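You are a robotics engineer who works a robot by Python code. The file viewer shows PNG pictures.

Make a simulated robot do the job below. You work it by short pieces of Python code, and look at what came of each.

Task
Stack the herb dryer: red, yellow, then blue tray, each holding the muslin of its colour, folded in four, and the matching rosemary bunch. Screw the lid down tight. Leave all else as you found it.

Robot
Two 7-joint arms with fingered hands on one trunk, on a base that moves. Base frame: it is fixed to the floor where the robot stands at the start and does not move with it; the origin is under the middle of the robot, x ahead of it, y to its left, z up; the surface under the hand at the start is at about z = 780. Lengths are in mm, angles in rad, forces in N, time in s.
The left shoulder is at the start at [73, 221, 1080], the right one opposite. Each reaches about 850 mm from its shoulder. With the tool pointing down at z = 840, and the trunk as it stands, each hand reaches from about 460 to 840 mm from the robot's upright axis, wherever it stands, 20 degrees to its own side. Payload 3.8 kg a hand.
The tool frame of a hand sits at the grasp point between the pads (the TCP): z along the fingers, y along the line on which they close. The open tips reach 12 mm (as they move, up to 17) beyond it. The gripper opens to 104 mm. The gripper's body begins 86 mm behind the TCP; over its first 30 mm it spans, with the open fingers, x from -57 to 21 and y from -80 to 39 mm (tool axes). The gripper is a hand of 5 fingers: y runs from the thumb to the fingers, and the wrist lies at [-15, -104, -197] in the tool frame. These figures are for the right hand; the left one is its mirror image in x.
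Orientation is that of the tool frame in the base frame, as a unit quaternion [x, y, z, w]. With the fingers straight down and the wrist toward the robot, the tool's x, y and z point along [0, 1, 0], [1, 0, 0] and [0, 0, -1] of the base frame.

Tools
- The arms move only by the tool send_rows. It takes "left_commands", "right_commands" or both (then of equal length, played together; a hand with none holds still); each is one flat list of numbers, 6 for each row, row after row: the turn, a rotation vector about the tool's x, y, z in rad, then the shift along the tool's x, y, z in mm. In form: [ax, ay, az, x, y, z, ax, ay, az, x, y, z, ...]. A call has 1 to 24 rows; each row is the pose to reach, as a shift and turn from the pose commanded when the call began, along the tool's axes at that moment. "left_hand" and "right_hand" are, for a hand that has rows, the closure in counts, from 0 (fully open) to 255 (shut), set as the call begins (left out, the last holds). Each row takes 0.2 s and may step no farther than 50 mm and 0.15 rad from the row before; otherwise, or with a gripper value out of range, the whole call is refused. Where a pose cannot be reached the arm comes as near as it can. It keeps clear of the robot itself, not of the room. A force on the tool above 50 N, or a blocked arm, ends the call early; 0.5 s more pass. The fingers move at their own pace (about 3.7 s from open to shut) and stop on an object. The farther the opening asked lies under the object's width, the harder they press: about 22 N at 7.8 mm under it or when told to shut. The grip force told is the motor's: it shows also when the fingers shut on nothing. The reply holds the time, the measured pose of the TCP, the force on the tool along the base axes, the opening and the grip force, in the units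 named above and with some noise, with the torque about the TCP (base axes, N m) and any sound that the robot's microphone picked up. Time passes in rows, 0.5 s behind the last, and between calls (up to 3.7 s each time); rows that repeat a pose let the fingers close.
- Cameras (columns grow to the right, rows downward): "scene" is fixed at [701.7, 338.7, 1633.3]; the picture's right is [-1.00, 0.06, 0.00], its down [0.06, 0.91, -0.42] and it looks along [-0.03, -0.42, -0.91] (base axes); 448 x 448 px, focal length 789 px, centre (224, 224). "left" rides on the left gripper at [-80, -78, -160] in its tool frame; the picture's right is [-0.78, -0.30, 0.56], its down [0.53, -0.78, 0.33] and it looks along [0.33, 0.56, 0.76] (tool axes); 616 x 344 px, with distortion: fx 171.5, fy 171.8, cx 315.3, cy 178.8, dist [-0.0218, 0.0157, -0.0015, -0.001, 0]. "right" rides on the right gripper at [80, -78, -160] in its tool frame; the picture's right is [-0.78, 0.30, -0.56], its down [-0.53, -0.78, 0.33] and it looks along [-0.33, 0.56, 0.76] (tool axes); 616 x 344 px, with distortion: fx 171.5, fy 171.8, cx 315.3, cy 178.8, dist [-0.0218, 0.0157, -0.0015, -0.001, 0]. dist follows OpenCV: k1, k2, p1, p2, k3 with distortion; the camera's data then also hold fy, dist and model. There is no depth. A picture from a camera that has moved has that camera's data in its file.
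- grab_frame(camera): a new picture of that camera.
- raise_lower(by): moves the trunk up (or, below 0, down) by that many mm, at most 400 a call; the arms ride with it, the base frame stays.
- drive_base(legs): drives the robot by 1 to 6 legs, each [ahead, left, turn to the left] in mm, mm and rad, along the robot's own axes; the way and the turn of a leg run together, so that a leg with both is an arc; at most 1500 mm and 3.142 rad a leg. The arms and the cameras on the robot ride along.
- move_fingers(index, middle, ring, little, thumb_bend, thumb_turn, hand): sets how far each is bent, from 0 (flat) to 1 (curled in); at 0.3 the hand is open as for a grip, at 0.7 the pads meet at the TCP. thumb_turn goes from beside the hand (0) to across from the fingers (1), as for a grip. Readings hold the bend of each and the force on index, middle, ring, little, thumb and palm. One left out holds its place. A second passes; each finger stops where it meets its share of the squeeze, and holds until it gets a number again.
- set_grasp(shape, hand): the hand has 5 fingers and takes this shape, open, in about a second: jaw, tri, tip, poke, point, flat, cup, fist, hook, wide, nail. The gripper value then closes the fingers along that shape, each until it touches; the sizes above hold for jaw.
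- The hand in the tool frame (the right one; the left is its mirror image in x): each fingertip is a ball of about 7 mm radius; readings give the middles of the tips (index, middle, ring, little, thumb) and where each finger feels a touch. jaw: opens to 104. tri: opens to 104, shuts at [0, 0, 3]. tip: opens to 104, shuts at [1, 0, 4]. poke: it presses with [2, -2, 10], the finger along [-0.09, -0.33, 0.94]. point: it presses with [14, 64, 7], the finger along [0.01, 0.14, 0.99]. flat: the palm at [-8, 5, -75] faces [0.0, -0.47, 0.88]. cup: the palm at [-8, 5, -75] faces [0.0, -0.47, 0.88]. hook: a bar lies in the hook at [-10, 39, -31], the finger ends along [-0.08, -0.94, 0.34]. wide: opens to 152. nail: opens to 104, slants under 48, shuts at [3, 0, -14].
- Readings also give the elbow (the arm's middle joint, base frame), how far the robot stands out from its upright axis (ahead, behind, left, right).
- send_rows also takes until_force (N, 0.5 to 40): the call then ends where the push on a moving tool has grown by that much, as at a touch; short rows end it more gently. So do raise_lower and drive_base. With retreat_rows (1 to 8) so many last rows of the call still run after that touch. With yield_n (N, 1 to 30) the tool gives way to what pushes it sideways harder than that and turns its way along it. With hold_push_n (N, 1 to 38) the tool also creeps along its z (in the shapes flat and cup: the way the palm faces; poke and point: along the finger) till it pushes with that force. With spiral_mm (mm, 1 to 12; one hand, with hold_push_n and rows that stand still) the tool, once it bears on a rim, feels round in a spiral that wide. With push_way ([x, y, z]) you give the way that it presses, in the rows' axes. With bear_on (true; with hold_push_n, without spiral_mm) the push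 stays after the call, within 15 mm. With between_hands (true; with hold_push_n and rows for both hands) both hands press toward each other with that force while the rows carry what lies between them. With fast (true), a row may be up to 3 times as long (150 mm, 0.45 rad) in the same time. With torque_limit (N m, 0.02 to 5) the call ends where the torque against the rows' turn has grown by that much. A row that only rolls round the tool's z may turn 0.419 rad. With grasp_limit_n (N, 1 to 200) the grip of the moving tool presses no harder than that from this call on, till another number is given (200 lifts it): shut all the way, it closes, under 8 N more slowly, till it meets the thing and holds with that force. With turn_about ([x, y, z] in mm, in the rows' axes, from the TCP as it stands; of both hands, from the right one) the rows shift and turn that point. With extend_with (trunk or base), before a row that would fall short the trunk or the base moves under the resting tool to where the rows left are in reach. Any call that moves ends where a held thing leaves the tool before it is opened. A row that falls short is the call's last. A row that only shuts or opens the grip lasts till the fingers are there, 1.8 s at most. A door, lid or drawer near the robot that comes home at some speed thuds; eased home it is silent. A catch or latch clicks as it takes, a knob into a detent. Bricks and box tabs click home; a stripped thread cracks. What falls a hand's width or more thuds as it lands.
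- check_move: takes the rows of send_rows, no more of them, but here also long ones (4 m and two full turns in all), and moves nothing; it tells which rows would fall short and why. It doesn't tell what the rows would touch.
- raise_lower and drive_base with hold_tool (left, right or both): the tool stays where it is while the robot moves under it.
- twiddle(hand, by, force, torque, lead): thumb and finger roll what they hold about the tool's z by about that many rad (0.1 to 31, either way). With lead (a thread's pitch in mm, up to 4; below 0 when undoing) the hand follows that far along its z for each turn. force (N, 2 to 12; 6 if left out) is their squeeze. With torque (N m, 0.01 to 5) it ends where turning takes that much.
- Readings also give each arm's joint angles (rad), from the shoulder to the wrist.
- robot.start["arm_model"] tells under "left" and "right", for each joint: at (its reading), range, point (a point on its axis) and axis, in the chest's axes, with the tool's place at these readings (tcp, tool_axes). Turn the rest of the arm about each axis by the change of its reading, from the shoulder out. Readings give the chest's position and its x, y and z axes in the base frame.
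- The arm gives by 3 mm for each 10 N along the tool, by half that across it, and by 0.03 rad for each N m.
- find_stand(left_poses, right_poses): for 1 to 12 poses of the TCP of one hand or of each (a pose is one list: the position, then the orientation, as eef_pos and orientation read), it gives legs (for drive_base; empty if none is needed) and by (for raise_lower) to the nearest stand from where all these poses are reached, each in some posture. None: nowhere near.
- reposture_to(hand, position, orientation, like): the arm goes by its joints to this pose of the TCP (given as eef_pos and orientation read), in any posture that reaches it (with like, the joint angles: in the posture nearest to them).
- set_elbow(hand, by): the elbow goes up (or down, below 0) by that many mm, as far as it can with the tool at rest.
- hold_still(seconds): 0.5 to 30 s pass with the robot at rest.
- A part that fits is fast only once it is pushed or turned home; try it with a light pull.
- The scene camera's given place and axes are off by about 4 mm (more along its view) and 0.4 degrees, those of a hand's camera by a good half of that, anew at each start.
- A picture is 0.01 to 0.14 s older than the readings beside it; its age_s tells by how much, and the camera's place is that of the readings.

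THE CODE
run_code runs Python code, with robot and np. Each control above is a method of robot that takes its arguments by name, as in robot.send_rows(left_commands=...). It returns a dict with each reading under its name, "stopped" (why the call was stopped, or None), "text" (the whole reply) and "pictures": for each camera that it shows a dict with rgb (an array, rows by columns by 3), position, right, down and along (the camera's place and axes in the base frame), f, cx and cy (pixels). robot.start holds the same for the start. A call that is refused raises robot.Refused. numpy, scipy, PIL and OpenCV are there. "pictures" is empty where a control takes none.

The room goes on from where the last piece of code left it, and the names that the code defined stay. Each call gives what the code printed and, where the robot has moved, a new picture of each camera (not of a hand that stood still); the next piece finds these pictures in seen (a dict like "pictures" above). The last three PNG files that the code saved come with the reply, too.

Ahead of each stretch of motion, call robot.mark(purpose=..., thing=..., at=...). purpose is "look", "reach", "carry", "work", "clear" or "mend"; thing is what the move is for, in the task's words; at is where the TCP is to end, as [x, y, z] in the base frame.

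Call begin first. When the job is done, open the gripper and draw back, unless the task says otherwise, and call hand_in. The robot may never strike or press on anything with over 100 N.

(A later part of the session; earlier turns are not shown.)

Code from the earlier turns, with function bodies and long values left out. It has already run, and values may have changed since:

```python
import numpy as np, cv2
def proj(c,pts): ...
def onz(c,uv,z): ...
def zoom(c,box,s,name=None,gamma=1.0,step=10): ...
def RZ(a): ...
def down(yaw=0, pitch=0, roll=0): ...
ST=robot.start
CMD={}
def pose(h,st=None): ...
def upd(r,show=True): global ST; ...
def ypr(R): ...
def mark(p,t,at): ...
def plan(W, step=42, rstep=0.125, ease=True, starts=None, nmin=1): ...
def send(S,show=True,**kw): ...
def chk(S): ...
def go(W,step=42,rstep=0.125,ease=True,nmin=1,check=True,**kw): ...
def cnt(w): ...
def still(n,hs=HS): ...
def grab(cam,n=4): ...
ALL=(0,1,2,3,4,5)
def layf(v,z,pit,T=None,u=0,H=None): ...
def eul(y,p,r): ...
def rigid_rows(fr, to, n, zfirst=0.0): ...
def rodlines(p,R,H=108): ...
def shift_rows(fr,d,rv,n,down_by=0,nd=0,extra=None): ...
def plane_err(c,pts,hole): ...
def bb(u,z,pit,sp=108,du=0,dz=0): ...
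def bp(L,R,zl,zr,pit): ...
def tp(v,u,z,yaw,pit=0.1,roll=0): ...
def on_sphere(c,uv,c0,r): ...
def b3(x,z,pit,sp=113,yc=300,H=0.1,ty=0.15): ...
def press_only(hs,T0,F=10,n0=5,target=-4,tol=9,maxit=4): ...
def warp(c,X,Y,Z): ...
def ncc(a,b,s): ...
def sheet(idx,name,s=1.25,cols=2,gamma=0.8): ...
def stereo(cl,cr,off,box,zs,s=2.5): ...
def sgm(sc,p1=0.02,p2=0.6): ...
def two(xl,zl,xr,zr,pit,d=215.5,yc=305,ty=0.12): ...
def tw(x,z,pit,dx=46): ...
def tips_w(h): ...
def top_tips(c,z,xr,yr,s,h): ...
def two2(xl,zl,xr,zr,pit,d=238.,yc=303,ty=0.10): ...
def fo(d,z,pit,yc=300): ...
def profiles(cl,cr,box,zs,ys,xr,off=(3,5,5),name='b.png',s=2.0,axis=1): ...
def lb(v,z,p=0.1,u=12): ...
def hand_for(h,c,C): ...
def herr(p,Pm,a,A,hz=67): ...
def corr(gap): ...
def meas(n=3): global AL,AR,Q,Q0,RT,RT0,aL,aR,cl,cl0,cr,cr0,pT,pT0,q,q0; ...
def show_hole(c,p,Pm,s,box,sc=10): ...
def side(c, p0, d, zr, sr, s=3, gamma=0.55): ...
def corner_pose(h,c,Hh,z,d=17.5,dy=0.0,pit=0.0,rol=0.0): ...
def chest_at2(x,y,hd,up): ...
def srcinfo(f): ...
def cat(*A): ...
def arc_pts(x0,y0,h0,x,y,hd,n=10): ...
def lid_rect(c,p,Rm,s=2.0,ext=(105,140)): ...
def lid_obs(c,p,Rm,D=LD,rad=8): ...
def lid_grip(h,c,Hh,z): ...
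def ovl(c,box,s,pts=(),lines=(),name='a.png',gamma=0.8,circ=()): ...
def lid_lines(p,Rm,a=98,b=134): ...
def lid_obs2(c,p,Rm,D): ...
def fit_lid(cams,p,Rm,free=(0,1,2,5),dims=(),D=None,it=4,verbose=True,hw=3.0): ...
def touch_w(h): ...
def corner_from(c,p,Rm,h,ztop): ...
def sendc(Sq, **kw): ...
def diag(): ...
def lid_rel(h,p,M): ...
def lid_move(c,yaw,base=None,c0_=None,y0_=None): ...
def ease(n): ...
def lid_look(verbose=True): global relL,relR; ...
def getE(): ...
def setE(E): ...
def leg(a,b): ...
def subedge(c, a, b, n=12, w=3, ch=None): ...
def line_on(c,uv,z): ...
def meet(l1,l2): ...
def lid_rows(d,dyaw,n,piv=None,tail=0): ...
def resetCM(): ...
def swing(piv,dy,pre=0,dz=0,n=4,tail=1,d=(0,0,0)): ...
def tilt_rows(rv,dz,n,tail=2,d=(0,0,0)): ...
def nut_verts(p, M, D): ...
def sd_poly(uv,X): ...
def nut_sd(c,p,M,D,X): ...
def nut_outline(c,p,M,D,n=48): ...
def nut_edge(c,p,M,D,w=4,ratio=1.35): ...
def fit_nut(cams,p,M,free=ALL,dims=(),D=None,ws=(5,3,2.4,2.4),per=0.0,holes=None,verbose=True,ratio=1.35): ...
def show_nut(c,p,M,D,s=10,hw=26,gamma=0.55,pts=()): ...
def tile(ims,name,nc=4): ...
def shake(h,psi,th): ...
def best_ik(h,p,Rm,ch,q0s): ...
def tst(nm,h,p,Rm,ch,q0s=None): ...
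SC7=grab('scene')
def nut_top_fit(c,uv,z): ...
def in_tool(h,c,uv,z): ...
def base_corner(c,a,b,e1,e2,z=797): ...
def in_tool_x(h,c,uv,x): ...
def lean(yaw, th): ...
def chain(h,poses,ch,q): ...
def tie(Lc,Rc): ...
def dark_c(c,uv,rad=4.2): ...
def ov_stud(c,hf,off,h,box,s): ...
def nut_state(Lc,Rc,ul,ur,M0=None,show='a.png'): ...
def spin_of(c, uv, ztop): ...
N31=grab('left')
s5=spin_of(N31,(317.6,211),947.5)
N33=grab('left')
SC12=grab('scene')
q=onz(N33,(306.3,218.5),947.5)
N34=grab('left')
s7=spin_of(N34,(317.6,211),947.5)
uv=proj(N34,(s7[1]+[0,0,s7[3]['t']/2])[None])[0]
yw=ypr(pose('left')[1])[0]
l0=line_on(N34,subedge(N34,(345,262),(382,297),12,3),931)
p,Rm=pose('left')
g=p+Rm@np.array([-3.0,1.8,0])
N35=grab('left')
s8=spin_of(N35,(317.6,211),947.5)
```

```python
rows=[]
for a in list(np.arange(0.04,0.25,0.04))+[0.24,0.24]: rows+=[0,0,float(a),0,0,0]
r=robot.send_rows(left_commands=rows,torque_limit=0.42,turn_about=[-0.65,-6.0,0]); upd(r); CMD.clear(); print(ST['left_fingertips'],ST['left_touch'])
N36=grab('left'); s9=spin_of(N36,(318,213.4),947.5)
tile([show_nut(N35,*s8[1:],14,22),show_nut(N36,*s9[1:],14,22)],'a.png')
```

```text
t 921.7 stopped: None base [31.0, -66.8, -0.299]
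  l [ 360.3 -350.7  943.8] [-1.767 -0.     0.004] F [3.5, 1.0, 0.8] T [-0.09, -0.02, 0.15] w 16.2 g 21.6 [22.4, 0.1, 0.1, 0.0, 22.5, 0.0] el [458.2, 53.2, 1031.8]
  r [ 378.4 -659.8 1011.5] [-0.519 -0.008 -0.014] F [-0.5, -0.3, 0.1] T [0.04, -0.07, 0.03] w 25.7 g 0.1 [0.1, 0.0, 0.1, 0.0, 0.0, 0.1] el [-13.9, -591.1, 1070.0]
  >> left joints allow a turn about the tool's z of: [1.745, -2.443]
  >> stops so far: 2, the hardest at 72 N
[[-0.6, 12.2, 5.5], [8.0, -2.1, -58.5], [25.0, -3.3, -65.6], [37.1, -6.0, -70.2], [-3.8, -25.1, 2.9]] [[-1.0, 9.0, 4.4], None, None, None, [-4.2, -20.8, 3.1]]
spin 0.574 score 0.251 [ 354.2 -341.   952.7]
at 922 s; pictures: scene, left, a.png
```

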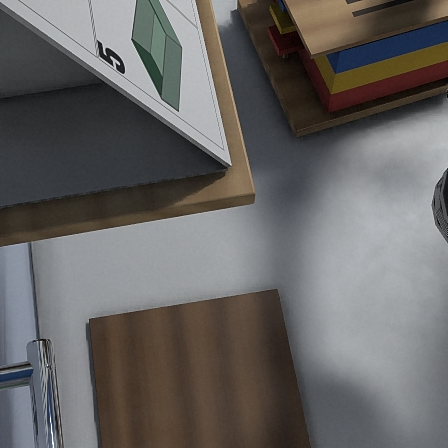

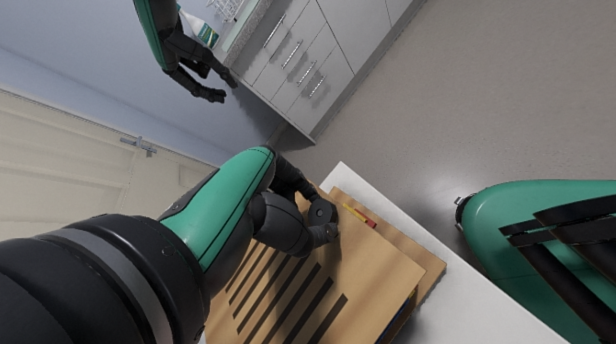

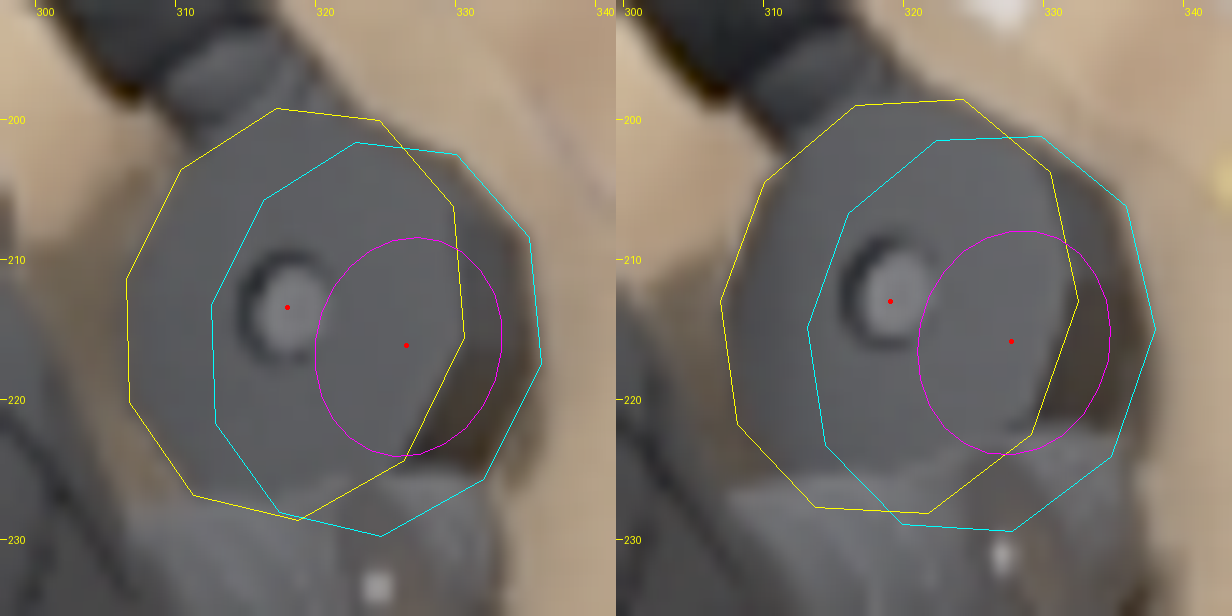

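```python
p,Rm=pose('left'); sh=Rm.T@np.array([2.0,0,0]); rows=[]
for k,a in enumerate([0.04,0.08,0.12,0.16,0.16,0.16]): rows+=[0,0,float(a)]+[float(x) for x in sh*min(1,(k+1)/3)]
r=robot.send_rows(left_commands=rows,torque_limit=0.25,turn_about=[-2.5,-6.0,0]); upd(r); CMD.clear(); print(ST['left_fingertips'],ST['left_touch'])
N37=grab('left')
r=send(still(4,('left',)),left_hand=cnt(56))
N38=grab('left'); q=onz(N38,dark_c(N38,(319,212),5.2),947.5); s10=spin_of(N38,(319,212),947.5)
tile([show_nut(N34,*s7[1:],14,22),show_nut(N38,*s10[1:],14,22)],'a.png')
SC13=grab('scene')
for c in (N34,N38): fit_lid([c],(469,-315,939),RZ(-1.29),free=ALL)
```

```text
t 923.8 stopped: stopped in row 6 (left hand): the torque grew by the amount asked; the commanded pose is now the measured one base [30.9, -66.7, -0.299]
  l [ 360.7 -350.9  944. ] [-1.906 -0.001  0.004] F [-0.1, 1.6, 0.9] T [-0.09, -0.02, 0.43] w 16.2 g 21.8 [25.2, 0.0, 0.0, 0.0, 25.9, 0.0] el [456.1, 48.1, 1027.1]
  r [ 377.6 -659.6 1012. ] [-0.519 -0.008 -0.014] F [-0.3, 0.0, 0.2] T [0.0, -0.02, 0.01] w 25.7 g 0.1 [0.0, 0.1, 0.0, 0.1, 0.1, 0.1] el [-13.9, -591.1, 1070.0]
  >> left joints allow a turn about the tool's z of: [1.571, -2.618]
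  >> stops so far: 2, the hardest at 72 N
  >> stopped in row 6 (left hand): the torque grew by the amount asked; the commanded pose is now the measured one
[[-1.5, 13.1, 5.0], [8.0, -2.1, -58.5], [25.0, -3.3, -65.6], [37.1, -6.0, -70.2], [-5.6, -25.1, 3.6]] [[-1.9, 8.7, 4.9], None, None, None, [-4.7, -21.3, 2.7]]
t 925.8 stopped: None base [30.9, -66.8, -0.299]
  l [ 360.2 -350.5  944. ] [-1.92  -0.003  0.004] F [0.3, 0.8, 0.7] T [-0.06, 0.01, -0.01] w 57.8 g 0.0 [0.0, 0.0, 0.1, 0.1, 0.0, 0.0] el [456.1, 48.1, 1027.1]
  >> left joints allow a turn about the tool's z of: [1.571, -2.618]
  >> stops so far: 2, the hardest at 72 N
spin 0.081 score 0.332 [ 352.8 -333.6  962.4]
lid [ 465.3 -313.9  937. ] [-1.2985  0.0091 -0.0145] n 30 holes 0 mad 0.03 {'sp': 18.75, 'sl': 70.55, 'v0': 3.05, 'holes': 0.0} 
lid [ 465.7 -312.8  937.5] [-1.2981  0.01   -0.0109] n 31 holes 0 mad 0.02 {'sp': 18.75, 'sl': 70.55, 'v0': 3.05, 'holes': 0.0}
at 926 s; pictures: scene, left, a.png
```

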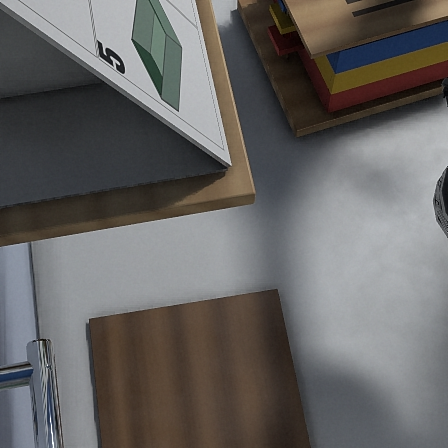

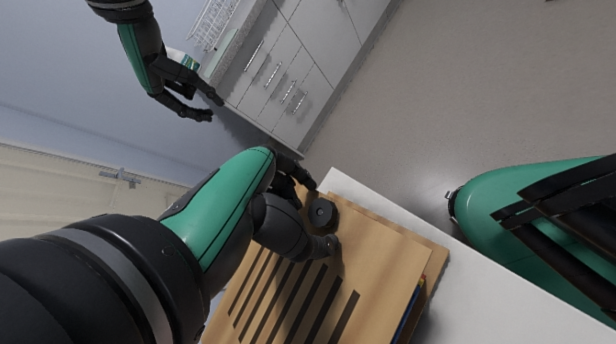

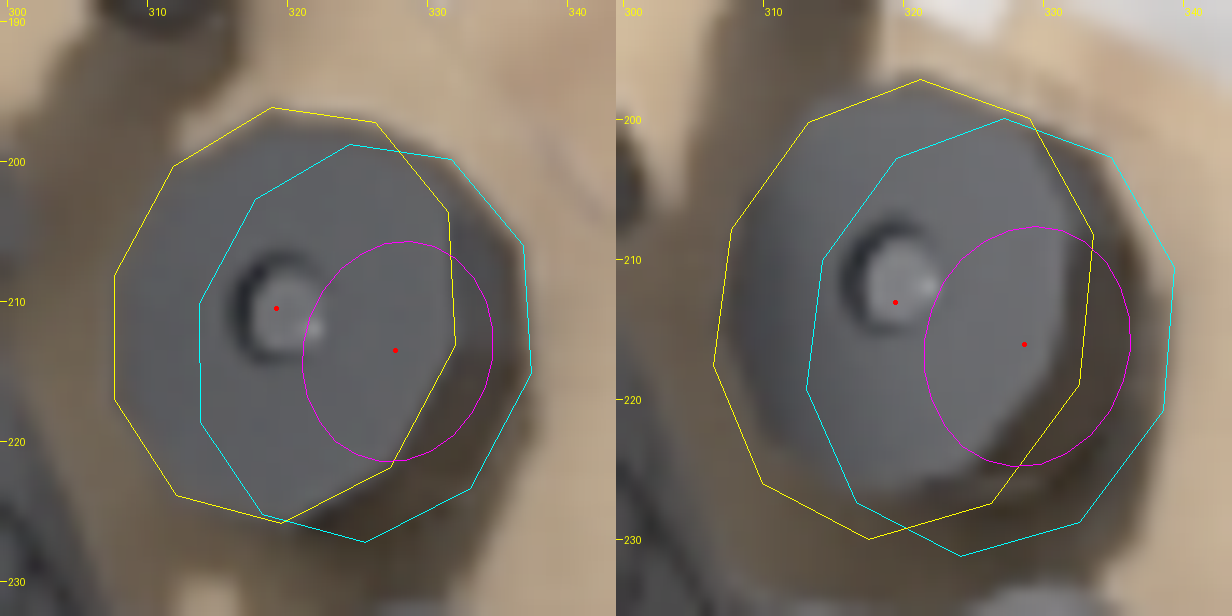

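```python
mark('clear','herb dryer',[400,-40,1000])
p,Rm=pose('left'); pr,Rr=pose('right')
Wt={'left':[(p+[0,0,32],Rm),(np.array([372,-270,1000.]),down(-1.6)),(np.array([410,-110,1005.]),down(-0.9)),(np.array([430,-20,1000.]),down(-0.55))],
    'right':[(pr+[0,0,0],Rr)]*3+[(pr+[-8,-6,0],Rr)]}
St=plan({'left':Wt['left']},step=34); St=cat({'left':[(p+[0,0,6],Rm)]},St)
n=len(St['left']); St['right']=[(pr+np.array([-25,-15,0])*t,Rr) for t in ease(n)]
if chk(St): r=send(St,left_hand=cnt(80),right_hand=cnt(80))
FL=grab('left'); FR=grab('right'); FS=grab('scene')
zoom(FL,(330,60,616,344),4,'a.png',0.8); zoom(FS,(225,0,448,150),5,'b.png',0.7); zoom(FR,(0,0,200,320),3,'c.png',0.8)
```

```text
check: left hand would fall short: row 14, 15 (row 14: joint 4 at its end (1 is at the shoulder); short by 31.0 mm and 0.105 rad; the last pose is in reach with the trunk moved by -50.0 mm; with extend_with the robot looks for a place from which the rows are in reach)
left fingertips at the last pose, as now bent (base frame): [[459.0, -38.0, 995.0], [430.0, -11.0, 1046.0], [436.0, 5.0, 1055.0], [442.0, 16.0, 1061.0], [399.0, -1.0, 996.0]]
right fingertips at the last pose, as now bent (base frame): [[374.0, -677.0, 1008.0], [365.0, -693.0, 1008.0], [335.0, -693.0, 1067.0], [329.0, -702.0, 1075.0], [333.0, -664.0, 1009.0]]
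at 926 s; pictures: scene, a.png, b.png, c.png
```

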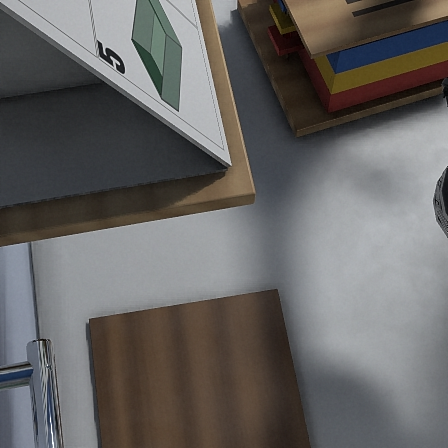

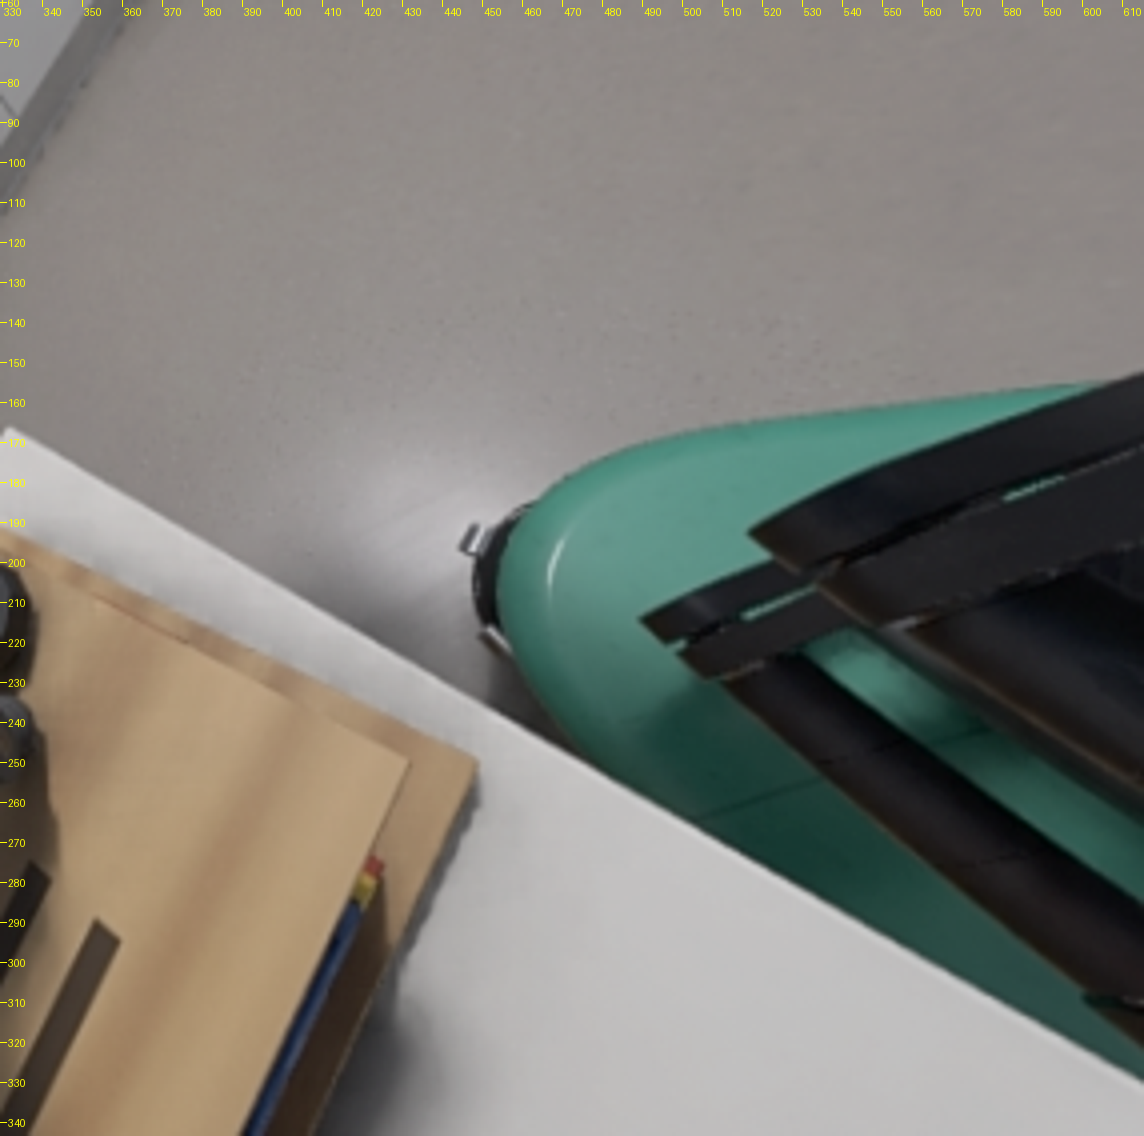

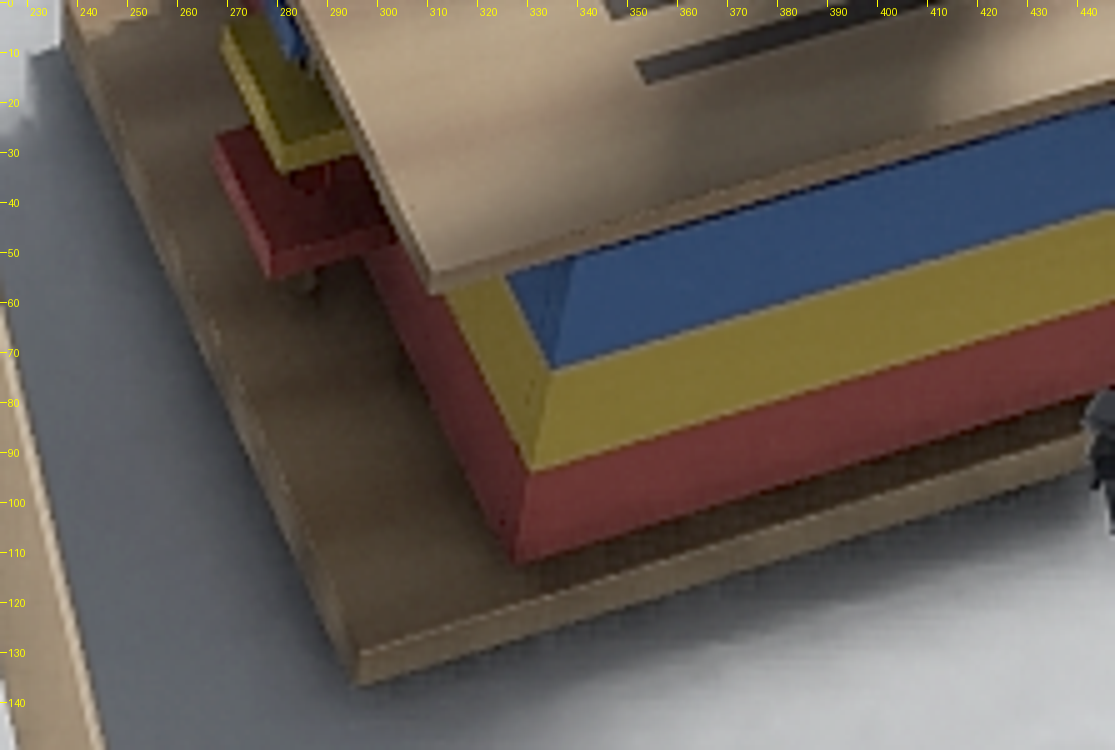

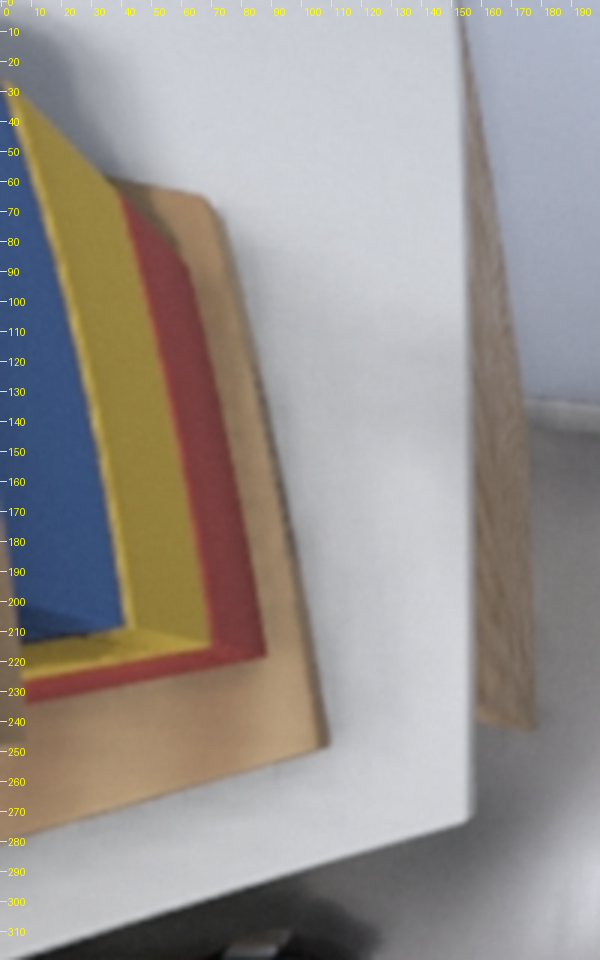

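```python
mark('clear','herb dryer',[540,-20,960])
St=plan({'left':[(p+[0,0,32],Rm),(np.array([390,-275,1000.]),down(-1.65)),(np.array([480,-115,990.]),down(-1.05)),(np.array([540,-20,960.]),down(-0.7))]},step=34); St=cat({'left':[(p+[0,0,6],Rm)]},St)
n=len(St['left']); St['right']=[(pr+np.array([-25,-15,0])*t,Rr) for t in ease(n)]
if chk(St): r=send(St,left_hand=cnt(80),right_hand=cnt(80))
FL=grab('left'); FR=grab('right'); FS=grab('scene')
zoom(FL,(300,20,560,200),5,'a.png',0.7); zoom(FS,(225,0,448,150),5,'b.png',0.7)
```

```text
check: every row is in reach
t 929.3 stopped: None base [30.9, -66.8, -0.299]
  l [539.7 -19.7 959.4] [-0.697 -0.002 -0.004] F [0.7, 0.7, 0.7] T [-0.05, 0.12, -0.09] w 81.6 g 0.1 [0.1, 0.0, 0.1, 0.0, 0.1, 0.1] el [357.0, 347.0, 1043.9]
  r [ 352.9 -674.9 1011.8] [-0.519 -0.008 -0.014] F [-0.1, 0.1, -0.1] T [-0.02, -0.04, -0.01] w 83.0 g 0.1 [0.0, 0.1, 0.0, 0.0, 0.1, 0.0] el [-41.1, -584.1, 1081.1]
  >> left joints allow a turn about the tool's z of: [3.316, -2.618]
  >> right joints allow a turn about the tool's z of: [0.873, -1.571]
  >> stops so far: 2, the hardest at 72 N
at 929 s; pictures: scene, right, left, a.png, b.png
```

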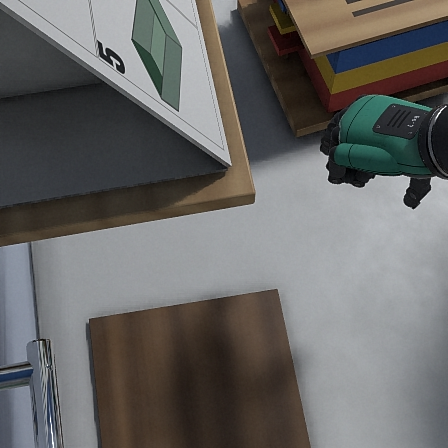

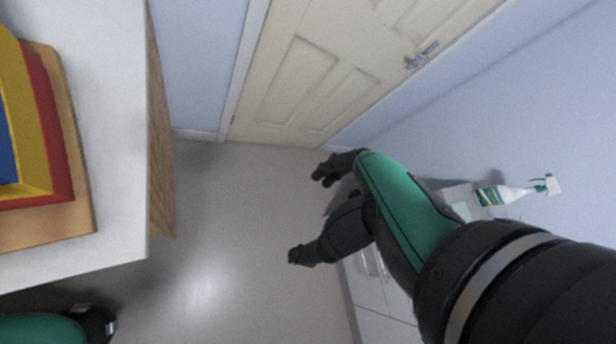

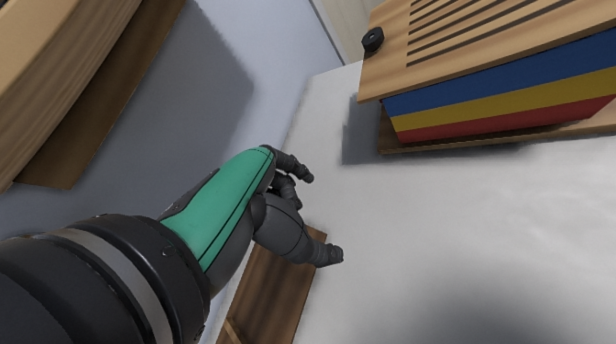

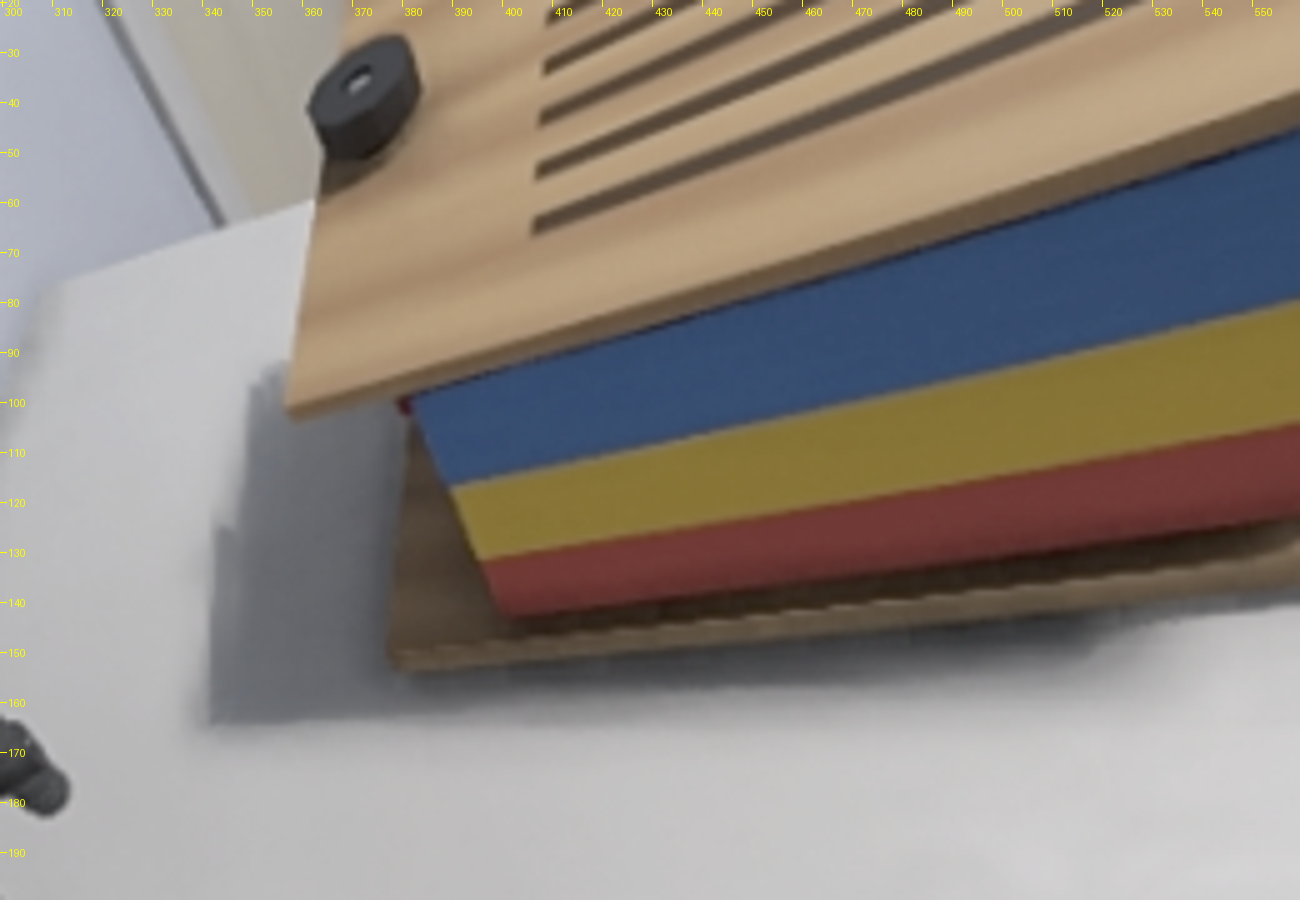

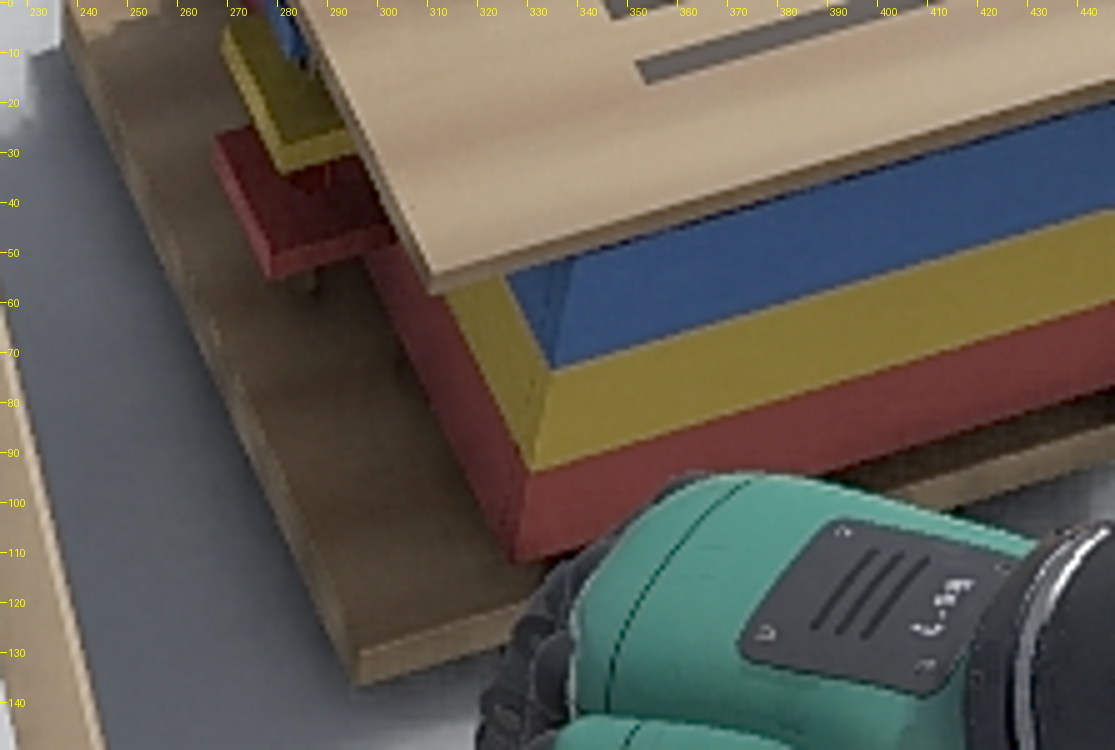

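Request:
hand_in()

```text
Handed in.
```

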